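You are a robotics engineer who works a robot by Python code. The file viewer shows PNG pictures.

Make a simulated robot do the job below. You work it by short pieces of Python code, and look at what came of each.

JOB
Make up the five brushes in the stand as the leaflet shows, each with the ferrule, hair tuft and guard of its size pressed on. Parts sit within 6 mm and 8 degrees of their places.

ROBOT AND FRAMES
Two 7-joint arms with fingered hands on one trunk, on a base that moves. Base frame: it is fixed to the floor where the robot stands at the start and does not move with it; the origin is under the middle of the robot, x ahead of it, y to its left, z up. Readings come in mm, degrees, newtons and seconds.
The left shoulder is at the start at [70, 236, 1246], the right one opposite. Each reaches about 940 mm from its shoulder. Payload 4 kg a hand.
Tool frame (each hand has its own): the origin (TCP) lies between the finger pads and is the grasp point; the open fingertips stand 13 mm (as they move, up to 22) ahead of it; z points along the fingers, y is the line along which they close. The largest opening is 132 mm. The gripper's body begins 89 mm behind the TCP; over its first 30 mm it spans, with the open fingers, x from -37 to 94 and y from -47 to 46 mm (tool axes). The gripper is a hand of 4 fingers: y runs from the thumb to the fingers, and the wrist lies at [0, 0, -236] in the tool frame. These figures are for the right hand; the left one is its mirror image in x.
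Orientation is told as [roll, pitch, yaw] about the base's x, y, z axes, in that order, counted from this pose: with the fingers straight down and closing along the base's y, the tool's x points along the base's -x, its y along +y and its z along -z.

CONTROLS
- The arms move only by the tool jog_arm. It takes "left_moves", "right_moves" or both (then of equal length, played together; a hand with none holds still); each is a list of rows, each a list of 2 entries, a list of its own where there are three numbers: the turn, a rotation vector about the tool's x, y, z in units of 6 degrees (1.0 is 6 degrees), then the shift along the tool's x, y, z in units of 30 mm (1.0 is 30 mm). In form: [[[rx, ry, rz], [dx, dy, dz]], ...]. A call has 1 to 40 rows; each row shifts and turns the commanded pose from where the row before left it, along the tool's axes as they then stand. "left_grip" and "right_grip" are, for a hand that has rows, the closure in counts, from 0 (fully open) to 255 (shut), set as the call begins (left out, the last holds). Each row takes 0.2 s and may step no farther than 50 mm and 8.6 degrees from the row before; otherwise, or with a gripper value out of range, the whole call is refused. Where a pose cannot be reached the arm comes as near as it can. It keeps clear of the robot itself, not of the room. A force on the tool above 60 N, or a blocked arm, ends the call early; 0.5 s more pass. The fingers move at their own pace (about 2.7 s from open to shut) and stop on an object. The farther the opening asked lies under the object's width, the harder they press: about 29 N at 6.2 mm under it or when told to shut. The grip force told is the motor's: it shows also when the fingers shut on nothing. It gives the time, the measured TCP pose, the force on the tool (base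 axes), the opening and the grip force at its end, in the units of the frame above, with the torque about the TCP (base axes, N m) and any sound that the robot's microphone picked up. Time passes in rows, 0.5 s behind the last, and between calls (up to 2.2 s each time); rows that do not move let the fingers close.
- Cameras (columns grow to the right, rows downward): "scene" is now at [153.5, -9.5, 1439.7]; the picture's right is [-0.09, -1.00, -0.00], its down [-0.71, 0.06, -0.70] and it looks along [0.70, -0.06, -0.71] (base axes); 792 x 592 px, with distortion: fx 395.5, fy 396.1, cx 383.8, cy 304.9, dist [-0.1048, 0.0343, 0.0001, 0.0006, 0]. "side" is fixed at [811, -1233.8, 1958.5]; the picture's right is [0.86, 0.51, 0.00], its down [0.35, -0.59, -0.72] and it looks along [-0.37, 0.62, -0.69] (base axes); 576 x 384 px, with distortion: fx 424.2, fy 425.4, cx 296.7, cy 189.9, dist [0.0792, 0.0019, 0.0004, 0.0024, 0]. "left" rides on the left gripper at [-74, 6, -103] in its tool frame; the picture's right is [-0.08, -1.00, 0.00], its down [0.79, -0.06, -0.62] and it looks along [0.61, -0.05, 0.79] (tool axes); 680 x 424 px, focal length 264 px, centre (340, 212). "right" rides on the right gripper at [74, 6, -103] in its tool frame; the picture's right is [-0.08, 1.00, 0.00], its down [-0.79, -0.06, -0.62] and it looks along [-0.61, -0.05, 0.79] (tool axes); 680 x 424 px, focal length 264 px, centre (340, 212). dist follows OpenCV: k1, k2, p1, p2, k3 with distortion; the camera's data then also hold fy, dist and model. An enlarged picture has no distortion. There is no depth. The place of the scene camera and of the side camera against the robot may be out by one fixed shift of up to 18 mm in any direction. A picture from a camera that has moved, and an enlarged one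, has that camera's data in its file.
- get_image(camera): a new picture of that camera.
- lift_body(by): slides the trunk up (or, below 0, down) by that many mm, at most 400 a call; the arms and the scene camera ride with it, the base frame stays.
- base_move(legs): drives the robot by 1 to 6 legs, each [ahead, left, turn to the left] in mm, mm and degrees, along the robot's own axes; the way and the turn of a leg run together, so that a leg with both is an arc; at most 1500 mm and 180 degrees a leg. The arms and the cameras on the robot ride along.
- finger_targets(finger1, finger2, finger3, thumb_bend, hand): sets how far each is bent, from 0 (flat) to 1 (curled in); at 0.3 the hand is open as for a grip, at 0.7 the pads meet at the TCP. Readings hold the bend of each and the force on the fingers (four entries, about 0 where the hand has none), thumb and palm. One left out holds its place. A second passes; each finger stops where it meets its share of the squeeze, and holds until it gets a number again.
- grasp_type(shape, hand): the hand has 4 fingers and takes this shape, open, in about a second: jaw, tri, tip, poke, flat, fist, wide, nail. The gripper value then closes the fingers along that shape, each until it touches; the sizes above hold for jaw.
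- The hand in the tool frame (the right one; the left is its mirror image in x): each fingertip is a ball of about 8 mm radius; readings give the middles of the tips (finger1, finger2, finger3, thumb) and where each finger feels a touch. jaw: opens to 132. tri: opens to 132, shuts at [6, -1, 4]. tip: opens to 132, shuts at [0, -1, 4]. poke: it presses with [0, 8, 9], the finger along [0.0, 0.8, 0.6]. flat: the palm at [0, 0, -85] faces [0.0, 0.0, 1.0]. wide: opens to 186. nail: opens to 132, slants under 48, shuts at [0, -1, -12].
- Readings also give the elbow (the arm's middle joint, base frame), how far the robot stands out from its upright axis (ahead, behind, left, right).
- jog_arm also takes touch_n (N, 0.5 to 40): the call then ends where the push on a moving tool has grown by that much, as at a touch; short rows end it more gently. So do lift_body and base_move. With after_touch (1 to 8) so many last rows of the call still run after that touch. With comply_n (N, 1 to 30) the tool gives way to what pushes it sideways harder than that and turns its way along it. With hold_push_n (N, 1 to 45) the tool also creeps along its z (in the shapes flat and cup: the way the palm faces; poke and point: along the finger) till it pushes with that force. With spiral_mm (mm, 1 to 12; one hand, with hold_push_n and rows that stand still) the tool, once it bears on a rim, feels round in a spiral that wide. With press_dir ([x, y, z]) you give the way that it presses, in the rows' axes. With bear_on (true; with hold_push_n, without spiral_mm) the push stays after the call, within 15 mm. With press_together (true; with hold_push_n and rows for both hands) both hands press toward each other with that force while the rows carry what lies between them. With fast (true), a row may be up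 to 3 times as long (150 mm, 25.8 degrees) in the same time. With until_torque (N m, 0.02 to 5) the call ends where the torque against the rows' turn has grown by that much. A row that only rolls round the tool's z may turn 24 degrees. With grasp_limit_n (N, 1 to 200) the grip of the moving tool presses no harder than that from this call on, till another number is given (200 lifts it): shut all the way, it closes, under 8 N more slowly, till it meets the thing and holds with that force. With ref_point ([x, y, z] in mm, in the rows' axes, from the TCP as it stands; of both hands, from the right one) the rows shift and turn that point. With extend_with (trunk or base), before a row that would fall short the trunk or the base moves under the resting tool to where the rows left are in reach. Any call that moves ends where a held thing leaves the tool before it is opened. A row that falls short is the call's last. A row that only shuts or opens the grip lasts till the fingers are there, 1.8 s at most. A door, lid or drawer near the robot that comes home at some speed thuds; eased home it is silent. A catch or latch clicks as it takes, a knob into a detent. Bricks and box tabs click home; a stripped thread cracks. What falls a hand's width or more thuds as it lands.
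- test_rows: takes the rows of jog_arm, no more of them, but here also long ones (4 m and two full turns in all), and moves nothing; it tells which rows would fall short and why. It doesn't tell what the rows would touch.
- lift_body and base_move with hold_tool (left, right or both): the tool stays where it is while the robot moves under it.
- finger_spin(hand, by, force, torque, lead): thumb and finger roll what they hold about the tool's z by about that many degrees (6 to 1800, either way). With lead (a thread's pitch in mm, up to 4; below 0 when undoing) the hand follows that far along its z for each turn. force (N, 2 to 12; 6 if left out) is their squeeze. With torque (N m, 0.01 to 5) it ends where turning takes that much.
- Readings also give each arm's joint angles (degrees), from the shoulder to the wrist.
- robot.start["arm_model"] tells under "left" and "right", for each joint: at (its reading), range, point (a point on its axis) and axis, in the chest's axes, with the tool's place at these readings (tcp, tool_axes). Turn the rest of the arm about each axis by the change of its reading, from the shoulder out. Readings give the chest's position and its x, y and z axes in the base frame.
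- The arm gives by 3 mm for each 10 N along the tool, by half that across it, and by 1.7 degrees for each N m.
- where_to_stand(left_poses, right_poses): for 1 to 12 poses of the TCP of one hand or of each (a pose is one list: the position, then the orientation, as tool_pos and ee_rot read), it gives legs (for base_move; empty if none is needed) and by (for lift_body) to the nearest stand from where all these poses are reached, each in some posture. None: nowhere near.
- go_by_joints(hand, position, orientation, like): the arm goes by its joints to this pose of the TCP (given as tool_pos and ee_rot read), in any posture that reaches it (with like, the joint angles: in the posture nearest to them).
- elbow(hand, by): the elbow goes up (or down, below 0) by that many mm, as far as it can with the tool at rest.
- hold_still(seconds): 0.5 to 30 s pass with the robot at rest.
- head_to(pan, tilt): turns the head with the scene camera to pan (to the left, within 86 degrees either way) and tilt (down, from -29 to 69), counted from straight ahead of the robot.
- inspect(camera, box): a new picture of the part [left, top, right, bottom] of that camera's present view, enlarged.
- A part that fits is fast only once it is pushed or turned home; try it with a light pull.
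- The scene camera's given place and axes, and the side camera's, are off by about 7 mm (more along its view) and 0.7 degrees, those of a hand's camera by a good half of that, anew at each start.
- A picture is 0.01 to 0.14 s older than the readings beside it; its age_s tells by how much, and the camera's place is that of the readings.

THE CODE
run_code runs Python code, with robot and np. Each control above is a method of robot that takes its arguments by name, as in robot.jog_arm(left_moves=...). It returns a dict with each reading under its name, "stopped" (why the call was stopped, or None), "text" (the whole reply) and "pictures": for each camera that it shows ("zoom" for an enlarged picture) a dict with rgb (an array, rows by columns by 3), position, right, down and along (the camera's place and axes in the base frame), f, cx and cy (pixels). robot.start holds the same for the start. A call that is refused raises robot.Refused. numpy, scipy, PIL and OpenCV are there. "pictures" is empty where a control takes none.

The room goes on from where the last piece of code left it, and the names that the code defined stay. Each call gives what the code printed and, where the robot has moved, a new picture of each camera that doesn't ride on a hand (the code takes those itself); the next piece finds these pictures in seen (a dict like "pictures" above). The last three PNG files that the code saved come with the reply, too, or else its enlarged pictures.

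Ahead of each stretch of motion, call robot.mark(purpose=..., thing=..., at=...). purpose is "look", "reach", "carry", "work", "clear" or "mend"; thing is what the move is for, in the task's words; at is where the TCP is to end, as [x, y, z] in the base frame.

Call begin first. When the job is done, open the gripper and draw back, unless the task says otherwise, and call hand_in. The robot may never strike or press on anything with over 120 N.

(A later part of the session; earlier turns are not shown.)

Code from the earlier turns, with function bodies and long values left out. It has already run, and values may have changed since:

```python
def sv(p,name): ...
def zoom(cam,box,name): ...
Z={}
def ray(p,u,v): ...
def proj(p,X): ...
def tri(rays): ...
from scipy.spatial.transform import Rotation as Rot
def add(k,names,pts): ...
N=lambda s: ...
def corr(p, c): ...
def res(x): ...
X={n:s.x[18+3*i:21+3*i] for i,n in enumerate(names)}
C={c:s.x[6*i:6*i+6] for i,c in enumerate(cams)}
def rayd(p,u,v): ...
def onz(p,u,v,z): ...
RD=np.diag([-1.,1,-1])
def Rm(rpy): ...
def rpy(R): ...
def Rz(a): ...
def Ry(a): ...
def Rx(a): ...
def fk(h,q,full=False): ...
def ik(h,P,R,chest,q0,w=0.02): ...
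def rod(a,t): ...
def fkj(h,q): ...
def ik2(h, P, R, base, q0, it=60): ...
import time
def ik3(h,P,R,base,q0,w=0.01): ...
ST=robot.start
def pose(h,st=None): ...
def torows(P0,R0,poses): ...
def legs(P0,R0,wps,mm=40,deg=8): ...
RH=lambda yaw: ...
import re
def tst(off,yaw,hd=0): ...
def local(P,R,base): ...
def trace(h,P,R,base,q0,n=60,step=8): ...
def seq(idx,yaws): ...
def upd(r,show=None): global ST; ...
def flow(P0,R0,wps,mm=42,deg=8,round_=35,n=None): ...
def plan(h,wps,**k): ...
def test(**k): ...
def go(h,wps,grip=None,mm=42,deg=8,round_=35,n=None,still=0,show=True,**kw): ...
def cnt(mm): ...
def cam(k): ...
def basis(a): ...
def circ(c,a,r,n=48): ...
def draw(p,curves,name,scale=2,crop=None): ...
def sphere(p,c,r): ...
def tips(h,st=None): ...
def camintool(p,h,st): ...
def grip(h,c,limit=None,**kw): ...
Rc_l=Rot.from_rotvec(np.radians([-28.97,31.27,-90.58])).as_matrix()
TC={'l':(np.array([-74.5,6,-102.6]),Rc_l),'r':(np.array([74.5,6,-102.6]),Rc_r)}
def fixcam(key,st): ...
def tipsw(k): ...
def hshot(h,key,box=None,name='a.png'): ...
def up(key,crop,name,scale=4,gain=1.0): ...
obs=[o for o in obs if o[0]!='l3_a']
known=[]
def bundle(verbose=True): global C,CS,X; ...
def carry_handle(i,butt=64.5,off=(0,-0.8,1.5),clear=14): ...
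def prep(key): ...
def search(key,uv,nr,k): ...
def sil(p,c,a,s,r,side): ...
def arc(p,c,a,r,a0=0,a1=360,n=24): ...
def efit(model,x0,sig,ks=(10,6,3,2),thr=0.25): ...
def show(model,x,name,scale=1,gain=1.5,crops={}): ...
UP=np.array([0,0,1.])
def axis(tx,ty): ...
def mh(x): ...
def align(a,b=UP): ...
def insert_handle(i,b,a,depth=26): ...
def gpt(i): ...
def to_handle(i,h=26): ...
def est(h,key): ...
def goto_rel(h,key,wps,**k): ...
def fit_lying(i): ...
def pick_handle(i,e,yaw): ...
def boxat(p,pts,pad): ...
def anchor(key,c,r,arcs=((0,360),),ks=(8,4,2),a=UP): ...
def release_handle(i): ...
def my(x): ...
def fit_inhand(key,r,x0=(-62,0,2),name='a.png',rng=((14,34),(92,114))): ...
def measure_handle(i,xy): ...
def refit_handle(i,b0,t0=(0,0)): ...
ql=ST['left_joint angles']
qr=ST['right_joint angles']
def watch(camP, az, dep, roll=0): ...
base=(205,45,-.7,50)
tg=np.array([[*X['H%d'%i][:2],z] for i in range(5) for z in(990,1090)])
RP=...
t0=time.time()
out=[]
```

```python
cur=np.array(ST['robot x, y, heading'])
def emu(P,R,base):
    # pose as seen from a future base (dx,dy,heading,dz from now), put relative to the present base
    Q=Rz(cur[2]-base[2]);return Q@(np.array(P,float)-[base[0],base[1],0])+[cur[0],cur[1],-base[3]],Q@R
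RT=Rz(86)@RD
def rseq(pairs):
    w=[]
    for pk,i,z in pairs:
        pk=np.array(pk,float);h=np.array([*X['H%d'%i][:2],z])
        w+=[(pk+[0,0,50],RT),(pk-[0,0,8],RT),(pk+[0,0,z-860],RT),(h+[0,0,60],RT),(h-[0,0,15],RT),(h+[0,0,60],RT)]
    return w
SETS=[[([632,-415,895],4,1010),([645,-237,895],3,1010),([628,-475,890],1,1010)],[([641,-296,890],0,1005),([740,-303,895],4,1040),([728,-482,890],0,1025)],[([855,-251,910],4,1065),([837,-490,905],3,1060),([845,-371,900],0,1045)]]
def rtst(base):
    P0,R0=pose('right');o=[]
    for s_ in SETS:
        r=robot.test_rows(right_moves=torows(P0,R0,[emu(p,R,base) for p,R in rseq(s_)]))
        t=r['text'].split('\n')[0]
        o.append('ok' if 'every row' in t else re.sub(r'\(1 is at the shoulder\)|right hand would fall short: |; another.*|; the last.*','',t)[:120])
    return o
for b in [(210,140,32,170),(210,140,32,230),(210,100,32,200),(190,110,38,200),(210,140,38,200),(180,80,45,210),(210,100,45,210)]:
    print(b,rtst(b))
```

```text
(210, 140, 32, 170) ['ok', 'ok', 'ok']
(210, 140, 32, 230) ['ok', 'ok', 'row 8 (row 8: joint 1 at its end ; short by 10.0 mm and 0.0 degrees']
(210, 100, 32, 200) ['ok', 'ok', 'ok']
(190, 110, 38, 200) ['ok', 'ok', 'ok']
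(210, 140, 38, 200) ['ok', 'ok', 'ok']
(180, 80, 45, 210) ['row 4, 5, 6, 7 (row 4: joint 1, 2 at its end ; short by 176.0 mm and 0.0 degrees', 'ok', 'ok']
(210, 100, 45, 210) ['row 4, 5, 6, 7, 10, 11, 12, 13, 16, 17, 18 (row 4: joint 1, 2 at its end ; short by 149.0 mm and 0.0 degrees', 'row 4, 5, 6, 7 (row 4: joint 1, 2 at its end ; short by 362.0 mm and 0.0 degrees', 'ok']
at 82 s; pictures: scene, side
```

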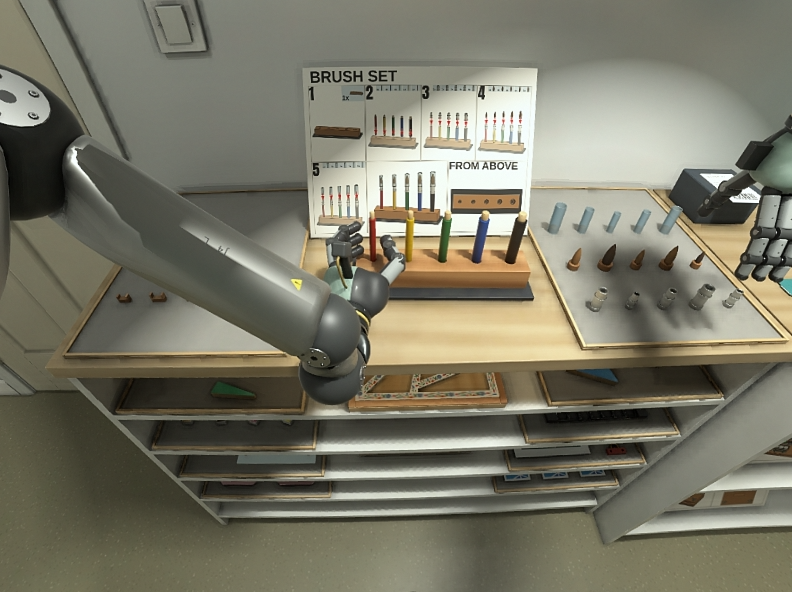

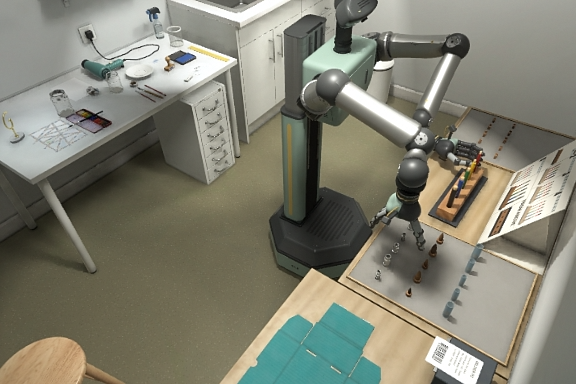

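```python
print(rtst((205,120,34,190)))
base=(205,120,34,70)
for P,yaw,pit in [([623,219,1016],-52,-90),([600,200,1010],-40,-90),([620,230,1010],-35,-90),([640,240,1000],-30,-90),([600,215,1000],-28,-90)]:
    R=Rz(yaw)@Ry(pit)@RD
    q,e,m=ik3('left',P,R,(110,162,-.7,-120),ql);q2,e2,m2=ik3('left',P,R,base,ql)
    pc=dict(position=np.array(P)+R@TC['l'][0],f=264,cx=340,cy=212);pc['right'],pc['down'],pc['along']=(R@Rc_l).T
    uv=proj(pc,tg)
    P0,R0=pose('left')
    t=robot.test_rows(left_moves=torows(P0,R0,[(P0-50*R0[:,2]+[0,0,25],R0),emu(P,R,(205,120,34,190))]))['text'].split('\n')[0][:130]
    print(P,yaw,'now',q.round(),round(e,1),round(m),'| then',q2.round(),round(e2,1),round(m2),'cam',pc['position'].round(),uv.min(0).round(),uv.max(0).round(),'\n   ',t)
for cp,dep in (([570,335,1075],58),([550,310,1075],55)):
    az=np.degrees(np.arctan2(20-cp[1],740-cp[0]))+4
    P,R=watch(cp,az,dep);q,e,m=ik3('left',P,R,base,[120,50,-110,125,-60,10,0]);print(P,q.round(),e,m)
```

```text
['ok', 'ok', 'ok']
[623, 219, 1016] -52 now [ 123.    6. -147.  144.  -84. -115.  -39.] 61.9 0 | then [ 101.  -23. -143.  130.  -84. -115.  -47.] 134.4 0 cam [ 565.  304. 1090.] [305.   2.] [438. 127.] 
    left hand would fall short: row 2 (row 2: joint 3, 5 at its end (1 is at the shoulder); short by 144.0 mm and 40.0 degrees; anothe
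[600, 200, 1010] -40 now [ 122.    6. -147.  144.  -84. -112.  -40.] 7.4 0 | then [  96.  -23. -143.  126.  -84. -115.  -49.] 75.4 0 cam [ 525.  271. 1084.] [312.  -6.] [475. 119.] 
    left hand would fall short: row 2 (row 2: joint 3, 6 at its end (1 is at the shoulder); short by 110.0 mm and 23.0 degrees; anothe
[620, 230, 1010] -35 now [ 122.   11. -147.  144.  -84. -110.  -42.] 4.4 0 | then [  97.  -23. -147.  122.  -84. -115.  -44.] 62.1 0 cam [ 539.  294. 1084.] [361.  -0.] [530. 121.] 
    left hand would fall short: row 2 (row 2: joint 3, 5, 6 at its end (1 is at the shoulder); short by 91.0 mm and 20.0 degrees; anot
[640, 240, 1000] -30 now [ 122.   11. -147.  142.  -80. -106.  -45.] 0.1 0 | then [  93.  -23. -147.  116.  -84. -115.  -43.] 51.1 0 cam [ 554.  296. 1074.] [397. -13.] [591. 119.] 
    left hand would fall short: row 2 (row 2: joint 3, 5, 6 at its end (1 is at the shoulder); short by 80.0 mm and 16.0 degrees; anot
[600, 215, 1000] -28 now [ 105.   25. -125.  144.  -84. -107.  -68.] 19.5 0 | then [  92.  -23. -146.  119.  -83. -115.  -48.] 34.9 0 cam [ 512.  268. 1074.] [360. -16.] [553. 110.] 
    left hand would fall short: row 2 (row 2: joint 3, 6 at its end (1 is at the shoulder); short by 71.0 mm and 12.0 degrees; another
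[ 637.98  238.91 1027.47] [  99.   15. -105.  110.  -43.    2.    5.] 0.0009440591700035914 33.99656339990271
[ 627.31  218.19 1033.69] [  98.   15. -104.  115.  -42.   -5.   12.] 0.001028996799844541 28.69079712166082
at 82 s; pictures: scene, side
```

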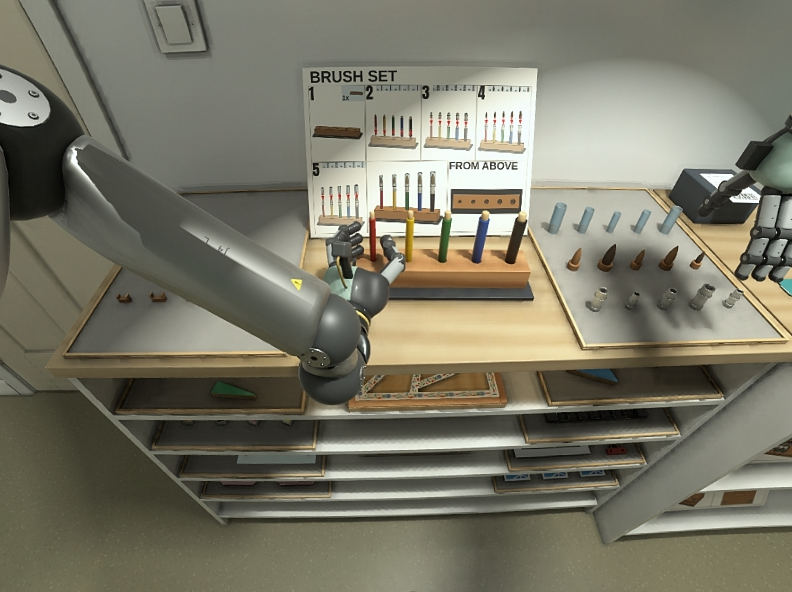

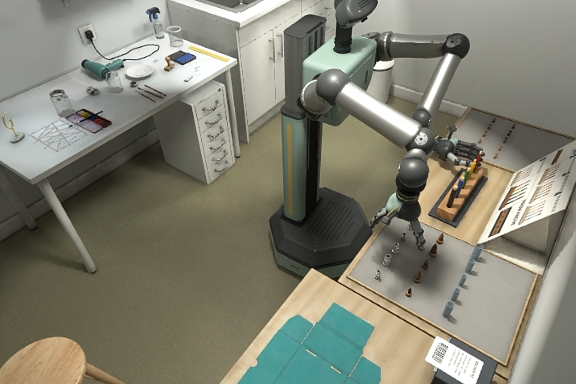

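```python
cp=[560,325,1075];az=np.degrees(np.arctan2(20-cp[1],740-cp[0]))+4
PW,RW=watch(cp,az,56);print(PW,rpy(RW))
P0,R0=pose('left')
print(np.degrees(Rot.from_matrix(RW@R0.T).as_rotvec()))
A=(P0-50*R0[:,2]+[0,0,25],R0)
for nm,w in [('direct',[A,(PW,RW)]),('via',[A,([670,200,1000],Rz(20)@Ry(-35)@RD),(PW,RW)])]:
    ps=flow(P0,R0,w,round_=25);print(nm,len(ps));print(robot.test_rows(left_moves=torows(P0,R0,ps))['text'][:300])
    pts=np.array([[x_,y_,z_] for x_ in(-35,35) for y_ in(-85,85) for z_ in(13,)]+[[-94,0,-103],[62,0,-130]])
    print('min dist to red',min(np.linalg.norm((P+pts@R.T-X['H0'])[:,:2],axis=1).min() for P,R in ps[4:]),'zmin',min((P+pts@R.T)[:,2].min() for P,R in ps))
```

```text
[ 632.5   230.28 1031.6 ] [ -0.    34.   124.55]
[-117.17   85.11   67.56]
direct 23
left hand would fall short: row 13, 14, 15, 16, 17, 18, 19, 20, 21, 22, 23 (row 13: joint 6 at its end (1 is at the shoulder); short by 7.0 mm and 8.0 degrees; another posture of the arm reaches the last pose; with extend_with the robot looks for a place from which the rows are in reach)
left finger
min dist to red 34.63554701656161 zmin 886.0752676880988
via 27
left hand would fall short: row 7, 8, 9, 10, 11, 12, 13, 14, 15, 16, 17, 18, 19, 20, 21, 22, 23, 24, 25, 26, 27 (row 7: joint 6, 7 at its end (1 is at the shoulder); short by 3.0 mm and 2.0 degrees; another posture of the arm reaches the last pose; with extend_with the robot looks for a place from w
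min dist to red 22.575556421273316 zmin 885.8546045959324
at 82 s; pictures: scene, side
```

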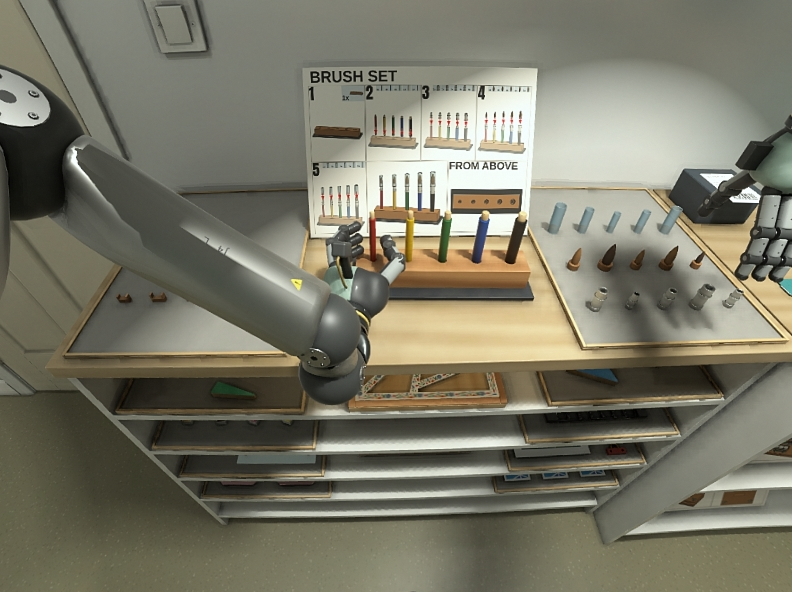

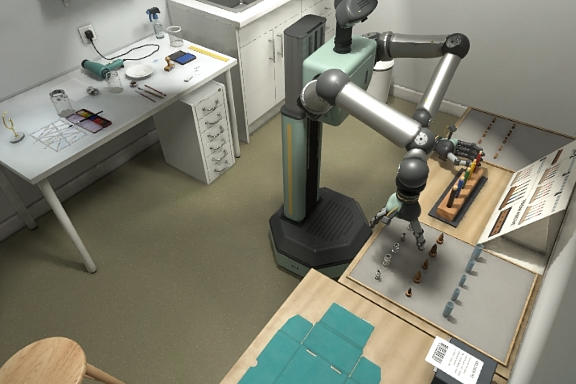

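```python
robot.mark(purpose='clear',thing='red handle',at=A[0].tolist())
r=go('left',[(P0-52*R0[:,2]+[0,0,22],R0)],mm=24)
robot.mark(purpose='reach',thing='ferrule',at=[632,-415,945])
r=upd(robot.lift_body(by=190,hold_tool='right'),['left','right'])
```

```text
left t 83.0 pos [695.8, 130.1, 966.5] rot [-130.1, -86.4, 115.2] F [-0.4, 0.7, -0.1] T [0.03, -0.01, 0.0] gap 24.2 grip 0.0 
  tips [[-22.7, 22.0, 5.7], [-0.2, 20.8, 5.2], [23.3, 20.9, 4.3], [0.6, -22.6, 4.9]] ff [0.1, 0.1, 0.0, 0.0, 0.0, 0.1] 
  q [102.9, 11.4, -123.1, 122.4, -46.2, -97.2, -98.5]
left t 86.4 pos [695.4, 129.1, 1155.2] rot [-130.5, -86.4, 115.6] F [0.2, 0.4, -0.5] T [-0.03, 0.01, -0.02] gap 24.2 grip 0.0 
  tips [[-22.7, 22.0, 5.7], [-0.2, 20.8, 5.2], [23.3, 20.9, 4.3], [0.6, -22.6, 4.9]] ff [0.0, 0.0, 0.0, 0.0, 0.0, 0.1] 
  q [102.6, 11.9, -122.3, 122.7, -47.0, -97.3, -98.7]
right t 86.4 pos [640.3, -397.7, 1000.9] rot [0.2, -0.1, 79.8] F [-0.5, 0.0, 0.1] T [0.03, 0.01, 0.01] gap 131.8 grip 0.0 
  tips [[22.3, 73.1, 5.1], [0.0, 73.7, 4.8], [-22.5, 73.6, 5.0], [1.0, -75.2, 4.6]] ff [0.1, 0.0, 0.0, 0.0, 0.0, 0.1] 
  q [-49.4, 130.8, 13.0, 79.6, -50.1, 32.2, -55.7]
at 86 s; pictures: scene, side
```

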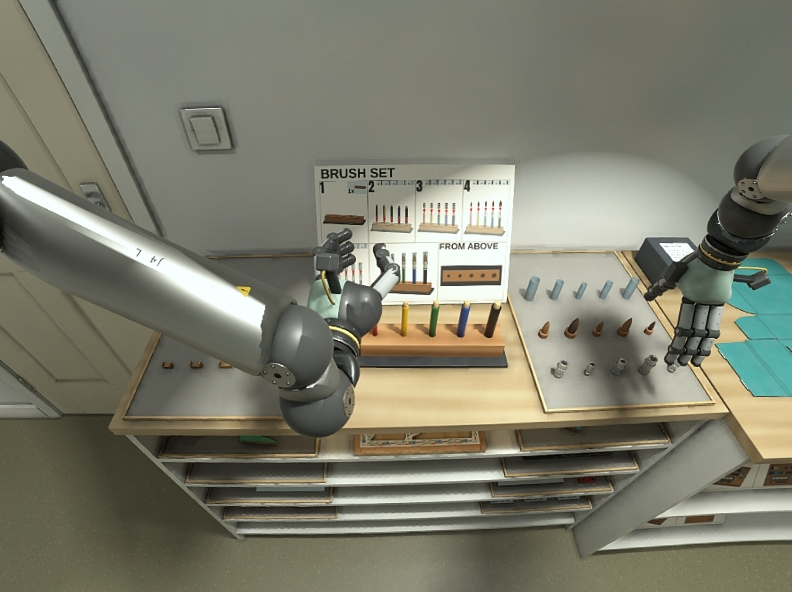

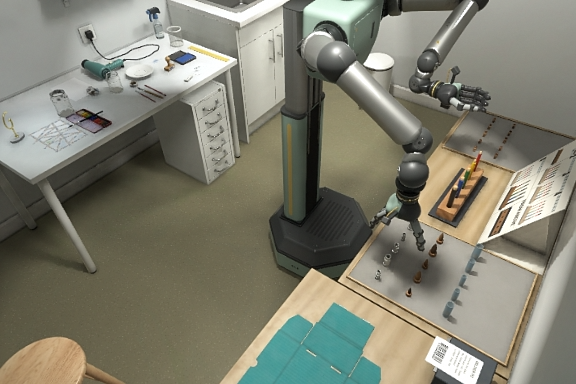

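```python
r=upd(robot.base_move(legs=[[88,-53,35]],hold_tool='right'),['left','right'])
print(r['robot x, y, heading'],r['chest position'],r['right_elbow'],r['left_elbow'])
```

```text
left t 93.3 pos [704.9, 442.3, 1155.8] rot [-130.9, -86.4, 150.5] F [0.4, 0.5, 0.3] T [-0.04, 0.03, 0.01] gap 24.2 grip 0.1 
  tips [[-22.7, 22.0, 5.7], [-0.2, 20.8, 5.2], [23.3, 20.9, 4.3], [0.6, -22.6, 4.9]] ff [0.1, 0.0, 0.0, 0.0, 0.0, 0.0] 
  q [102.9, 11.4, -123.0, 122.2, -47.0, -97.1, -97.7]
right t 93.3 pos [634.2, -401.3, 1001.4] rot [0.1, 0.0, 79.7] F [-0.7, 0.5, -0.3] T [0.01, 0.0, -0.01] gap 131.8 grip 0.0 
  tips [[22.3, 73.1, 5.1], [0.0, 73.7, 4.8], [-22.5, 73.6, 5.0], [1.0, -75.2, 4.6]] ff [0.1, 0.0, 0.1, 0.0, 0.1, 0.1] 
  q [33.0, 137.4, -91.9, 109.2, -34.8, 23.0, -62.3]
[201.8, 136.7, 34.1] [208.4, 135.6, 1316.1] [436.0, -305.9, 1510.9] [390.5, 597.7, 1378.7]
at 93 s; pictures: scene, side
```

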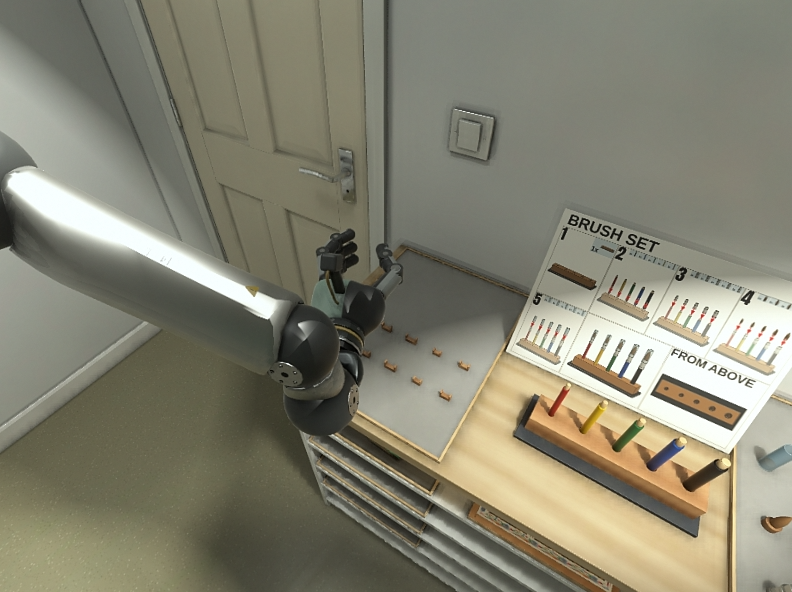

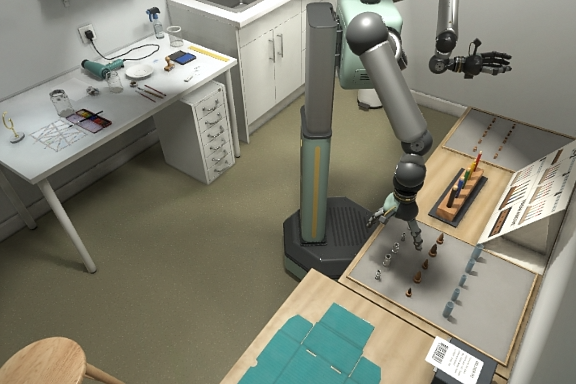

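```python
cur=np.array(ST['robot x, y, heading']);base=(cur[0],cur[1],cur[2],70)
print(rtst((cur[0],cur[1],cur[2],0)))
ql=np.array(ST['left_joint angles'])
q1,e,m=ik3('left',PW,RW,base,[98,15,-104,115,-42,-5,12]);print(q1,e,m)
B=Rz(cur[2]);P0,R0=pose('left')
def fw(q):p,r,J,_=fkj('left',q);return B@(p+[5.7,0,0])+[cur[0],cur[1],1316],B@r
e0=P0-fw(ql)[0]
w=[]
for s_ in np.linspace(0,1,7)[1:]:
    p,r_=fw(ql+(q1-ql)*s_);w.append((p+e0*(1-s_),r_));print(w[-1][0],r_[:,2])
w[-1]=(PW,RW)
lps=flow(P0,R0,w,round_=40);print(len(lps));print(robot.test_rows(left_moves=torows(P0,R0,lps))['text'][:250])
lps2=flow(P0,R0,[(PW,RW)]);print(len(lps2));print(robot.test_rows(left_moves=torows(P0,R0,lps2))['text'][:250])
```

```text
['ok', 'ok', 'ok']
[  98.39   13.14 -104.11  111.94  -42.09   -2.08    8.98] 0.00021387314598649907 32.06435305883204
[ 717.79  424.38 1110.3 ] [ 0.94  0.29 -0.19]
[ 719.52  396.02 1070.47] [ 0.89  0.19 -0.42]
[ 710.67  359.08 1040.15] [ 0.8   0.05 -0.6 ]
[ 692.25  316.53 1022.42] [ 0.67 -0.11 -0.74]
[ 665.62  272.17 1019.32] [ 0.51 -0.29 -0.81]
[ 632.5   230.28 1031.6 ] [ 0.32 -0.46 -0.83]
21
every row is in reach
left fingertips at the last pose, as now bent (base frame): [[606.0, 231.0, 1014.0], [618.0, 216.0, 1028.0], [628.0, 201.0, 1041.0], [653.0, 242.0, 1029.0]]
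20
left hand would fall short: row 14, 15, 16, 17, 18, 19, 20 (row 14: joint 6 at its end (1 is at the shoulder); short by 12.0 mm and 8.0 degrees; another posture of the arm reaches the last pose; with extend_with the robot looks for a place from which
at 93 s; pictures: scene, side
```

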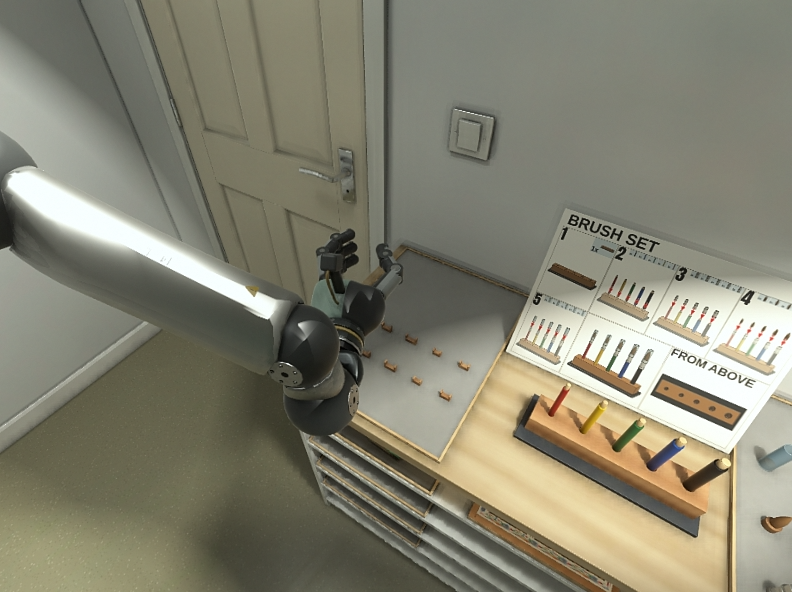

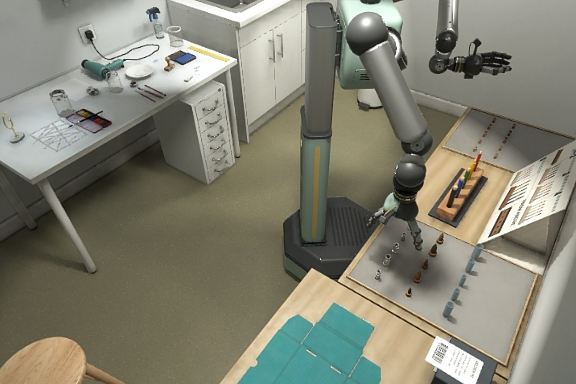

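```python
robot.mark(purpose='look',thing='stand and parts tray',at=ST['right_tool_pos'])
r=upd(robot.head_to(pan=-68,tilt=48))
g=X['F3']+[0,0,28]
robot.mark(purpose='reach',thing='largest ferrule',at=g.tolist())
r=upd(robot.grasp_type(shape='tip',hand='right'),['right'])
P0,R0=pose('left');lr=torows(P0,R0,lps)
rr=plan('right',[(g,RT)],n=len(lr))
if test(left_moves=lr,right_moves=rr):
    r=upd(robot.jog_arm(left_moves=lr,right_moves=rr,left_grip=0,right_grip=cnt(38)),['left','right'])
    hshot('left','lw0',None,'a.png');hshot('right','rf0',None,'b.png')
```

```text
right t 96.0 pos [634.2, -401.0, 1001.7] rot [0.1, 0.0, 79.7] F [-0.4, 0.6, -0.2] T [0.02, -0.01, 0.0] gap 131.9 grip 0.1 
  tips [[23.2, 102.0, -10.9], [0.0, 73.7, 4.8], [-22.9, 101.4, -11.1], [-0.1, -76.7, 3.6]] ff [0.0, 0.1, 0.1, 0.0, 0.1, 0.0] 
  q [33.0, 137.4, -91.8, 109.2, -34.8, 23.0, -62.3]
left t 100.6 pos [632.7, 231.3, 1031.8] rot [0.2, 33.9, 124.7] F [0.3, 1.1, -0.1] T [0.03, 0.02, 0.05] gap 132.0 grip 0.0 
  tips [[-22.9, 73.6, 5.0], [0.3, 73.6, 5.9], [22.6, 73.7, 5.1], [-0.1, -75.7, 4.2]] ff [0.1, 0.1, 0.0, 0.0, 0.0, 0.0] 
  q [74.6, 14.2, -76.9, 110.1, -69.0, -12.2, -1.1]
right t 100.6 pos [632.7, -414.0, 936.7] rot [0.0, -0.1, 86.0] F [0.2, 0.3, -0.1] T [0.01, 0.04, 0.02] gap 39.4 grip 0.1 
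  tips [[22.1, 102.3, -12.3], [-0.1, 27.1, 5.3], [-23.4, 103.5, -11.9], [-0.2, -28.4, 3.0]] ff [0.0, 0.0, 0.0, 0.0, 0.0, 0.0] 
  q [34.8, 128.8, -100.5, 104.1, -27.9, 18.4, -68.7]
at 101 s; pictures: scene, side, a.png, b.png
```

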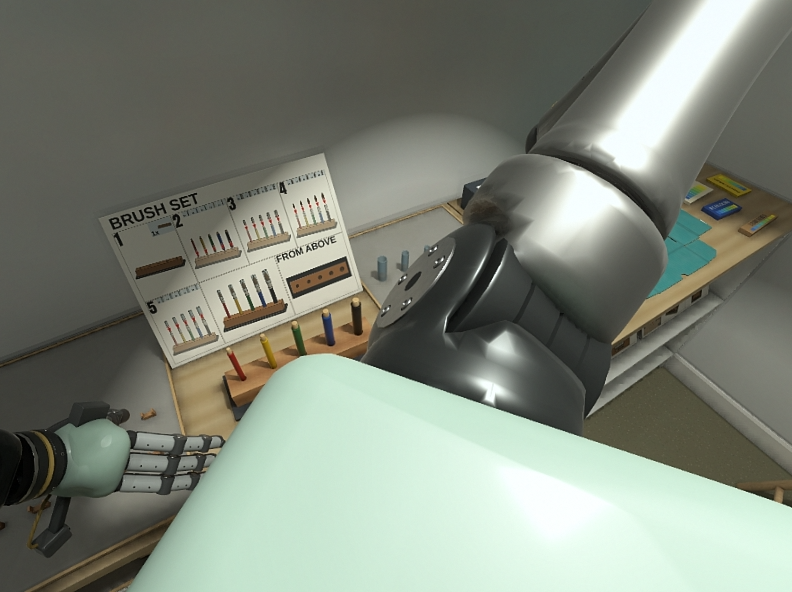

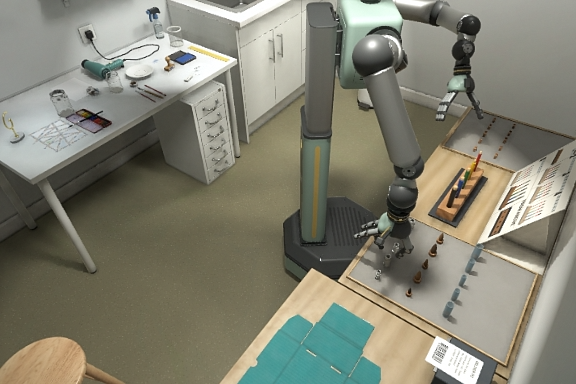

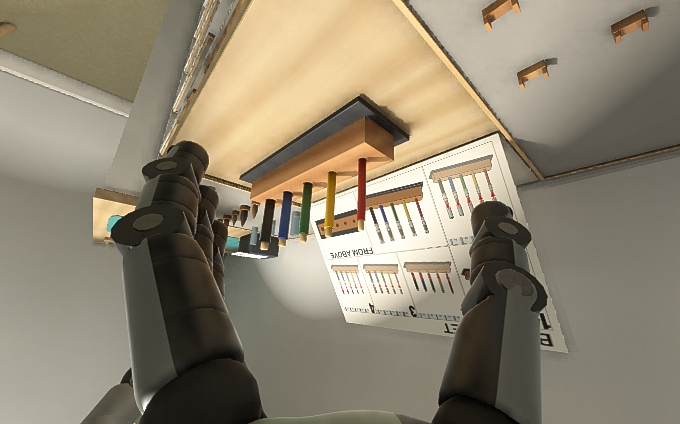

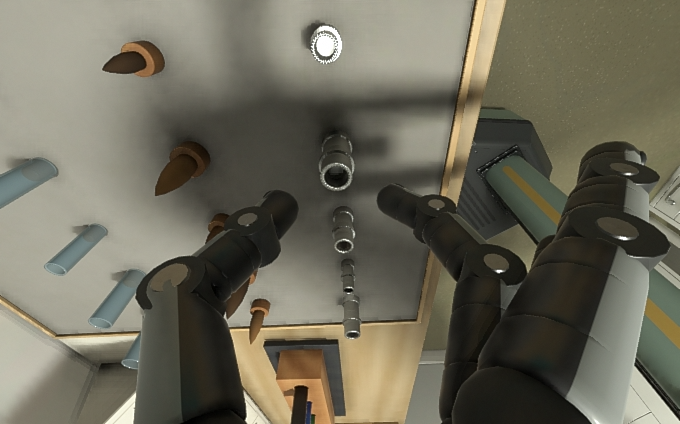

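```python
hshot('right','rf0_a',[245,120,440,260],'a.png');up('rf0_a',[0,0,680,424],'a.png',2,1.8)
hshot('right','rf0_b',[20,10,440,360],'b.png')
hshot('left','lw0_a',[230,85,420,265],'c.png')
```

```text
at 101 s; pictures: a.png, b.png, c.png
```

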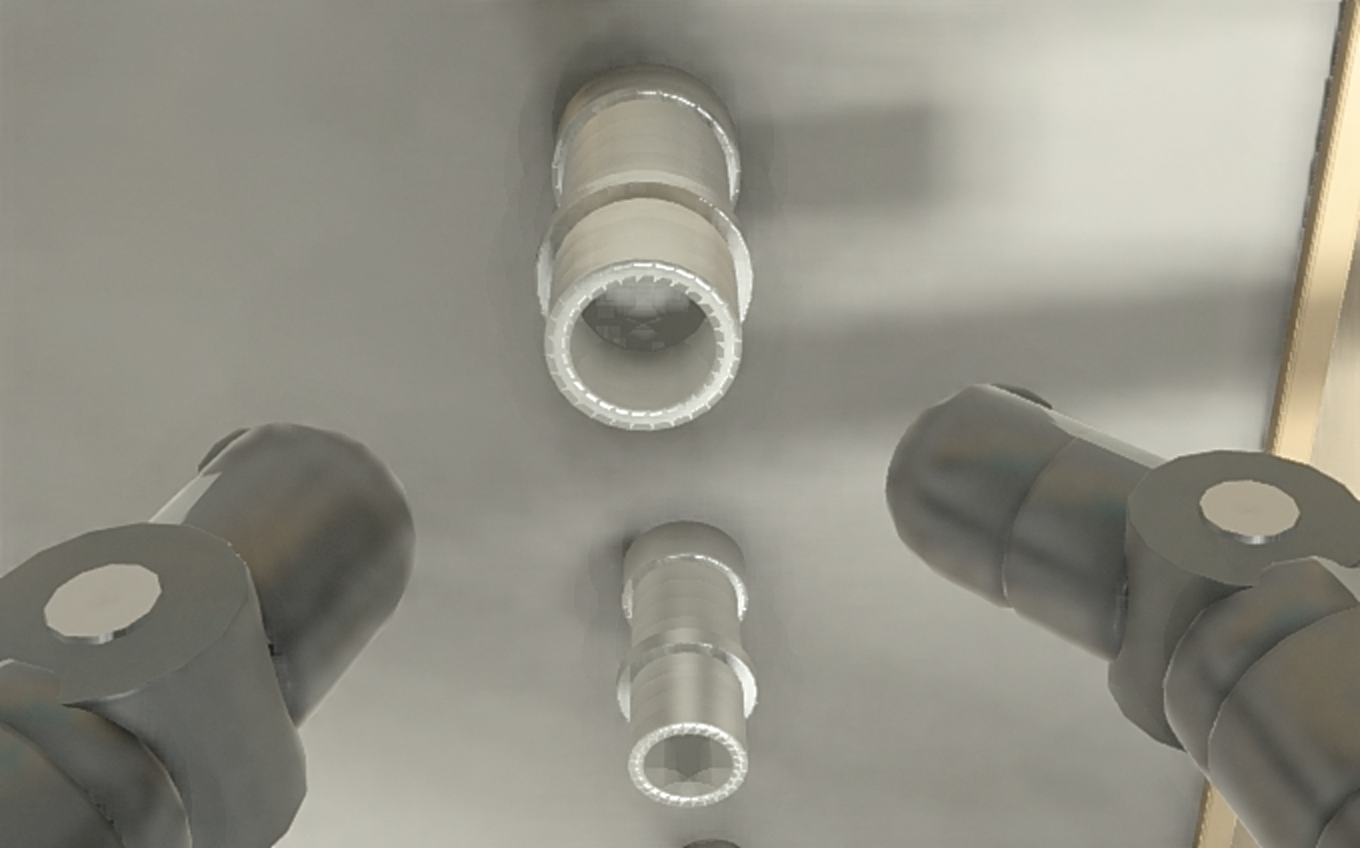

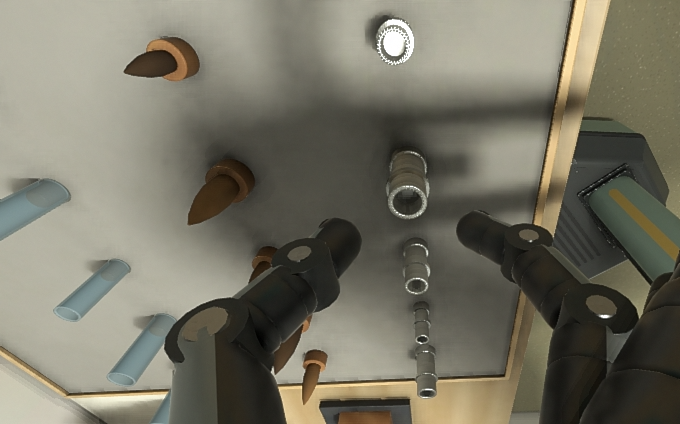

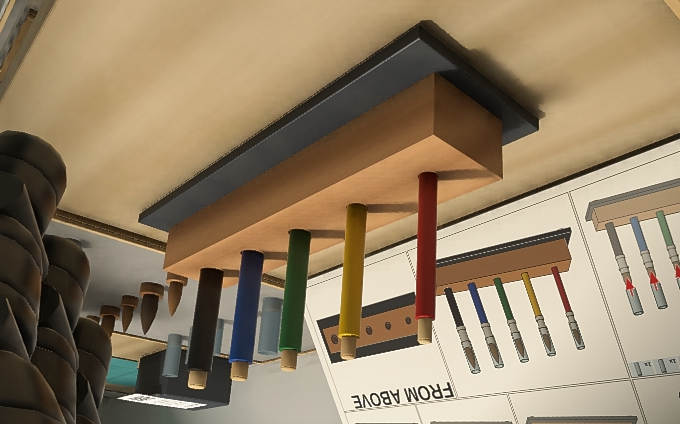

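```python
add('rf0_b',N('F'),[(427.5,392),(422.5,340),(417.5,285),(408,201),(395.5,45.5)])
add('rf0_b',N('T'),[(304,405),None,None,(188,224),(123,71)])
add('rf0_b',N('G'),[None,None,(122,379),(67,313.5),None])
add('rf0_a',['F3','F2'],[(321.7,172.5),(344,382)])
add('lw0_a',['c0','c2','c5','c3'],[(502,179),(164,272),(419.5,35),(139.5,221)])
add('lw0_a',['T0','T1'],[(172,317),(145,336)])
tw=tipsw('rf0_a');known.append(('rf0_a',tw[1],(494,244),3.5));known.append(('rf0_a',tw[3],(150,268),3.5))
X_old=dict(X);C_old=dict(C)
bundle()
for n in sorted(X):
    if n[0] in 'FTGH':print(n,X[n].round(1),end='; ')
```

```text
cost 5594.730475852999 546
{'s': [5.46, 15.28, -2.57, 0.01, 0.16, -0.06], 'd': [-57.75, 1.16, 61.2, -1.39, 2.22, -2.37], 'r': [1.24, -3.7, 2.2, -0.09, 0.02, 0.29], 'l': [-3.33, -4.31, -4.93, 0.53, -0.25, 0.46]}
{'d': [-0.46, 0.01, 0.27, -0.02, 0.04, -0.04], 'l3': [-0.75, -0.0, 0.41, -0.01, -0.02, -0.01], 'l4': [0.24, 0.16, -0.13, -0.0, 0.01, -0.0], 'l5': [0.01, -0.37, 0.06, 0.01, -0.0, -0.01], 'l6': [0.07, 0.48, -0.23, -0.01, 0.0, 0.02], 'l8': [1.14, 0.26, 0.51, 0.07, 0.04, 0.1], 'lw0': [-0.58, 0.11, -0.35, -0.07, -0.03, -0.09], 'r': [0.53, 0.35, -0.37, 0.08, 0.28, -0.38], 'r2': [1.16, 0.04, 0.54, -0.02, 0.01, -0.18], 'r3': [-0.35, 0.69, 3.06, -0.08, 0.11, -0.44], 'r8': [0.75, 0.3, 0.3, -0.01, 0.05, -0.04], 'rf0': [-1.35, -1.79, -3.46, 0.03, -0.44, 1.06], 's': [-0.87, 0.23, -0.67, -0.03, 0.02, 0.0], 's2': [0.91, -0.11, 0.66, 0.03, -0.01, -0.0]}
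[('s_parts', 'F3', [0.5, 2.1]), ('s_parts', 'F4', [3.1, 2.2]), ('d_parts', 'F0', [1.8, -3.4]), ('d_parts', 'F1', [0.2, -2.7]), ('d_parts', 'F3', [-1.8, 2.7]), ('d_parts', 'F4', [-3.6, 4.3]), ('r_parts', 'F0', [-2.7, 2.7]), ('r_parts', 'F2', [-2.6, 1.8]), ('r_parts', 'F3', [-5.1, 0.5]), ('r_parts', 'F4', [-5.6, -2.0]), ('s_parts', 'T1', [-2.6, 0.2]), ('s_parts', 'T4', [4.4, -1.0]), ('d_parts', 'T0', [3.6, 2.3]), ('d_parts', 'T3', [2.4, 11.4]), ('d_parts', 'T4', [0.4, 16.2]), ('r_parts', 'T0', [-3.9, 0.4]), ('r_parts', 'T3', [-7.3, 0.6]), ('r_parts', 'T4', [-8.8, -0.2]), ('s_parts', 'G2', [-4.6, -1.8]), ('d_parts', 'G1', [0.5, 2.4]), ('d_parts', 'G2', [-5.1, -11.3]), ('d_parts', 'G3', [-7.4, -30.6]), ('d_parts', 'G4', [0.8, 2.2]), ('r_parts', 'G0', [1.4, 2.3]), ('r_parts', 'G2', [7.9, 3.1]), ('r_parts', 'G3', [34.7, -9.5]), ('r_parts', 'G4', [2.4, -0.4]), ('d_handles', 'B4', [-0.2, -2.2]), ('d_handles', 'E2', [-0.7, 4.1]), ('d_handles', 'E3', [-0.9, 3.3]), ('d_handles', 'E4', [-0.5, 3.0]), ('d_stand', 'c0', [1.3, 2.7]), ('d_stand', 'c2', [3.1, -3.8]), ('d_stand', 'c3', [-0.1, -3.5]), ('d_stand', 'c4', [-1.4, 4.4]), ('d_stand', 'c5', [-1.9, -2.3]), ('r2_parts', 'F2', [2.7, 2.0]), ('r3_stand', 'c5', [-2.1, -1.8]), ('r3_parts', 'F1', [-1.7, -2.9]), ('r3_parts', 'F2', [-4.1, -6.2]), ('r3_parts', 'F3', [-3.3, -12.2]), ('r3_parts', 'G2', [18.5, 22.7]), ('l8_c', 'G1', [2.4, -0.5]), ('l8_c', 'G2', [9.4, -4.2]), ('l8_c', 'G3', [5.7, 4.7]), ('l8_c', 'G4', [3.0, -1.0]), ('l8_c', 'T0', [-3.0, -0.7]), ('l8_c', 'T2', [2.3, -0.3]), ('l8_c', 'T3', [-4.5, -1.2]), ('l8_c', 'T4', [-4.4, -0.8]), ('l8_c', 'F3', [-2.5, -0.8]), ('r8_a', 'c3', [-2.3, 0.6]), ('l8_b', 'H4', [-2.9, 0.6]), ('rf0_b', 'F0', [6.5, -0.0]), ('rf0_b', 'F1', [5.7, -0.9]), ('rf0_b', 'F3', [0.6, 4.3]), ('rf0_b', 'F4', [-4.6,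 9.3]), ('rf0_b', 'T0', [12.3, 2.6]), ('rf0_b', 'T3', [8.5, 7.6]), ('rf0_b', 'T4', [5.6, 11.3]), ('rf0_b', 'G2', [-30.2, -46.8]), ('rf0_b', 'G3', [-24.8, -26.9]), ('rf0_a', 'F3', [2.6, 6.8]), ('rf0_a', 'F2', [6.2, 1.0]), ('lw0_a', 'c0', [0.5, -2.6]), ('lw0_a', 'c3', [-0.4, 2.7])]
known [ 0.2 -1.1 -1.4  0.1  0.1 -0.8  1.  -0.2 -0.1 -0.2 -0.8 -0.7  0.5  0.2  0.2  1.1 -0.7 -0.8 -0.9  1.6]
F0 [ 646.2 -235.7  904.5]; F1 [ 642.  -295.2  895.5]; F2 [ 638.8 -355.8  900.8]; F3 [ 634.1 -416.2  906.1]; F4 [ 629.6 -477.   896.7]; G0 [ 848.7 -248.7  929.2]; G1 [ 845.4 -307.7  921. ]; G2 [ 834.8 -362.3  919.1]; G3 [ 825.1 -406.   920.6]; G4 [ 832.8 -483.7  924.4]; H0 [748.8 111.5 906. ]; H1 [743.1  56.3 906. ]; H2 [737.5   0.7 906. ]; H3 [732.1 -55.1 905.9]; H4 [ 726.6 -110.5  906. ]; T0 [ 744.7 -242.3  911.1]; T1 [ 739.9 -301.5  919.4]; T2 [ 735.5 -361.1  907.9]; T3 [ 734.8 -424.3  913.3]; T4 [ 731.6 -486.   899.8];
at 101 s; pictures: none, as the robot has not moved
```

```python
obs=[o for o in obs if not(o[0]=='rf0_b' and o[1][0]=='G')]
add('rf0_b',N('G'),[None,(122,379),(67,313.5),None,None])
X=dict(X_old);bundle()
for n in sorted(X):
    if n[0] in 'FTGH':print(n,X[n].round(1),end='; ')
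```

```text
cost 91.16267513172959 546
{'s': [7.94, 12.36, -3.85, -0.24, 0.03, -0.1], 'd': [-6.51, 6.09, 3.15, -0.27, -0.17, 0.04], 'r': [0.82, -3.33, 2.54, 0.02, 0.05, 0.01], 'l': [-3.5, -5.32, -6.11, 0.19, -0.19, 0.27]}
{'d': [-0.05, 0.05, 0.01, -0.0, -0.0, 0.0], 'l3': [-0.65, -0.05, 0.11, -0.0, -0.02, -0.01], 'l4': [0.28, 0.1, -0.02, -0.0, 0.01, -0.01], 'l5': [0.04, -0.42, 0.13, 0.01, -0.0, -0.01], 'l6': [0.09, 0.43, -0.04, -0.01, -0.0, 0.02], 'l8': [0.36, -0.55, -0.21, -0.02, 0.04, 0.01], 'lw0': [-0.46, -0.47, -0.03, 0.04, -0.04, -0.0], 'r': [0.41, 0.35, 0.03, -0.03, 0.03, 0.03], 'r2': [0.3, 0.15, -0.31, -0.01, -0.01, -0.0], 'r3': [0.01, -0.35, -0.3, 0.01, 0.0, -0.03], 'r8': [-0.14, -0.19, 0.14, 0.02, -0.01, 0.0], 'rf0': [-0.44, -0.13, 0.53, 0.01, -0.01, -0.0], 's': [-0.32, 0.21, 0.07, 0.0, 0.01, 0.02], 's2': [0.38, -0.11, -0.09, -0.01, -0.01, -0.02]}
[('d_stand', 'c3', [2.0, 0.6]), ('r3_stand', 'c0', [2.0, 0.7]), ('lw0_a', 'c2', [-0.7, -2.6])]
known [ 0.7 -0.3 -1.   0.4  0.4 -0.9  0.5  0.4  0.1  0.7 -0.7 -0.3  0.5  0.2  0.   1.6  0.1 -0.8 -0.4  1.1]
F0 [ 645.7 -236.9  905.1]; F1 [ 641.4 -296.3  896.3]; F2 [ 637.4 -356.2  902.4]; F3 [ 633.2 -415.8  908.3]; F4 [ 628.7 -475.5  899.2]; G0 [ 855.  -251.3  924.6]; G1 [ 850.2 -311.   917.4]; G2 [ 846.  -370.9  909.6]; G3 [ 841.9 -430.2  912.9]; G4 [ 837.7 -489.9  921. ]; H0 [750.1 110.9 905.1]; H1 [744.3  55.5 905.1]; H2 [738.7  -0.2 905.1]; H3 [733.  -55.9 905.1]; H4 [ 727.3 -111.4  905.1]; T0 [ 744.7 -243.5  911. ]; T1 [ 741.  -303.4  918.8]; T2 [ 736.6 -363.2  907. ]; T3 [ 732.8 -422.7  914.9]; T4 [ 728.9 -482.7  902.3];
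at 101 s; pictures: none, as the robot has not moved
```

```python
FI={0:1,1:4,2:2,3:0,4:3}; TI={0:4,1:2,2:0,3:3,4:1}; GI={0:2,1:3,2:1,3:4,4:0}
def fer_model(key,p,top,a,d):
    rb,rh,rr,zm,zb,L=d  # body, hole, ring radii; depth of the middle ring's top, of the bottom ring's top; length
    M=[(key,p,arc(p,top,a,rb,0,360,30)),(key,p,arc(p,top,a,rh,0,360,24)),(key,p,arc(p,top-zm*a,a,rr,-110,110,16)),(key,p,arc(p,top-zb*a,a,rr,-100,100,16)),(key,p,arc(p,top-L*a,a,rr,-75,75,12))]
    for sd in(1,-1):M+=[(key,p,sil(p,top,a,-np.linspace(2,zm-5,4),rb,sd)),(key,p,sil(p,top,a,-np.linspace(zm+6,zb-4,4),rb,sd))]
    return M
FD={}
for i,keys in ((4,['rf0_a','r2_parts','s2_parts']),(2,['rf0_a','r2_parts','s2_parts']),(3,['r2_parts','s2_parts','l8_c']),(0,['r2_parts','s2_parts','r3_parts']),(1,['s2_parts','s_parts','r_parts'])):
    top=X['F%d'%FI[i]];cs_={k:cam(k) for k in keys};L0_=top[2]-865.5
    def m(x):
        M=[]
        for j,k in enumerate(keys):
            q=dict(cs_[k]);q['position']=q['position']+q['right']*x[6+2*j]+q['down']*x[7+2*j];M+=fer_model(k,q,top,UP,x[:6])
        return M
    x=efit(m,[5.3+i,3.3+i*.9,6.4+i,11+i,L0_-5,L0_]+[0]*6,[1,1,1,3,3,2]+[.3]*6,ks=(5,3,2,2));print(i,x);FD[i]=x[:6]
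    if i==4:show(m,x,'a.png',2,1.2,{'rf0_a':[240,20,400,230],'r2_parts':[0,20,200,170],'s2_parts':[490,310,640,440]})
    if i==0:show(m,x,'b.png',3,1.2,{'r3_parts':[460,240,540,320],'r2_parts':[370,30,470,130],'s2_parts':[230,340,330,440]})
```

```text
fit rms 0.71 inliers 267/342
4 [ 8.86  6.66 10.2  15.62 35.54 43.05  0.17 -0.42  0.11 -0.4  -0.1  -0.07]
fit rms 0.72 inliers 289/342
2 [ 6.92  5.22  8.38 11.82 29.31 36.59 -0.03 -0.34 -0.02 -0.14  0.07 -0.33]
fit rms 0.69 inliers 258/342
3 [ 7.99  5.89  9.45 11.63 32.01 39.48 -0.15 -0.16  0.26 -0.15 -0.27 -0.11]
fit rms 0.52 inliers 294/342
0 [ 3.64  3.64  6.42 11.67 23.27 30.54  0.03 -0.27  0.07 -0.18  0.28 -0.14]
fit rms 0.62 inliers 269/342
1 [ 5.98  4.41  7.41 11.64 26.15 33.49  0.11  0.04 -0.09 -0.29  0.26 -0.68]
at 101 s; pictures: a.png, b.png
```

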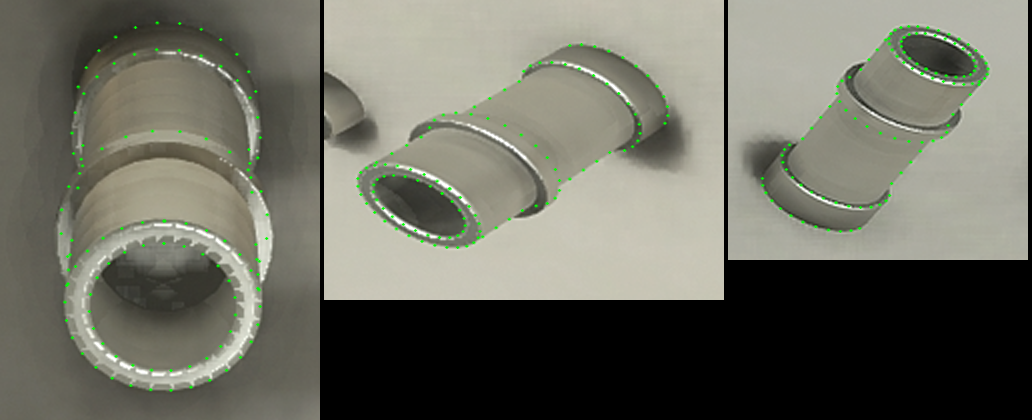

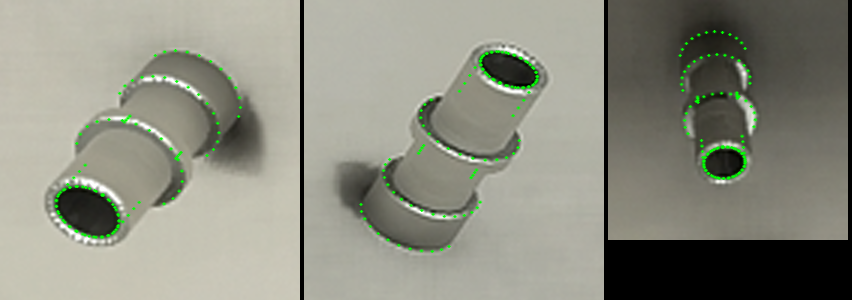

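```python
FD={i:np.array([4.95+i,3.65+.75*i,6.4+.98*i,11.7,30.5+3.05*i-7.3,30.5+3.05*i]) for i in range(5)}
FLOOR=865.7
RPI=RT@Rx(-3);GP=np.array([0,-.5,4.1])
def rcam(key):return corr(Z[key],C[key[0]])
def loc_fer(key,i,top0,name='a.png',sig=(2,2,.7),ks=(8,5,3,2),tilt=.05):
    p=rcam(key)
    m=lambda x:fer_model(key,p,x[:3],axis(*x[3:5]),FD[i])
    x=efit(m,[*top0,0,0],[*sig,tilt,tilt],ks=ks);show(m,x,name,1,1.2)
    P,R=est('right',key);print(key,'top',x,'in tool',R.T@(x[:3]-P));return x
x=loc_fer('rf0_a',4,X['F3'])
T=x[:3]-[0,0,5.5]-RPI@GP
robot.mark(purpose='reach',thing='largest ferrule',at=T.tolist())
r=goto_rel('right','rf0_a',[(T,RPI)],mm=12)
hshot('right','rf1_a',[255,120,425,250]);x=loc_fer('rf1_a',4,X['F3'],'b.png')
print('want',GP+RPI.T@[0,0,5.5])
```

```text
fit rms 0.91 inliers 71/114
rf0_a top [ 632.87 -415.61  908.97   -0.      0.  ] in tool [ 1.2  -0.69 27.46]
right t 102.0 pos [633.1, -416.4, 908.2] rot [2.9, 0.0, 85.8] F [-0.2, 0.0, -0.4] T [-0.02, 0.01, 0.01] gap 39.4 grip 0.1 
  tips [[22.1, 102.3, -12.3], [-0.1, 27.1, 5.3], [-23.4, 103.5, -11.9], [-0.2, -28.4, 3.0]] ff [0.0, 0.1, 0.0, 0.0, 0.0, 0.1] 
  q [34.2, 123.2, -101.6, 100.0, -28.3, 19.0, -67.9]
fit rms 0.83 inliers 72/114
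rf1_a top [ 633.65 -414.87  907.72   -0.03   -0.01] in tool [-0.82  0.24 -0.95]
want [ 0.   -0.21 -1.39]
at 102 s; pictures: scene, side, a.png, b.png
```

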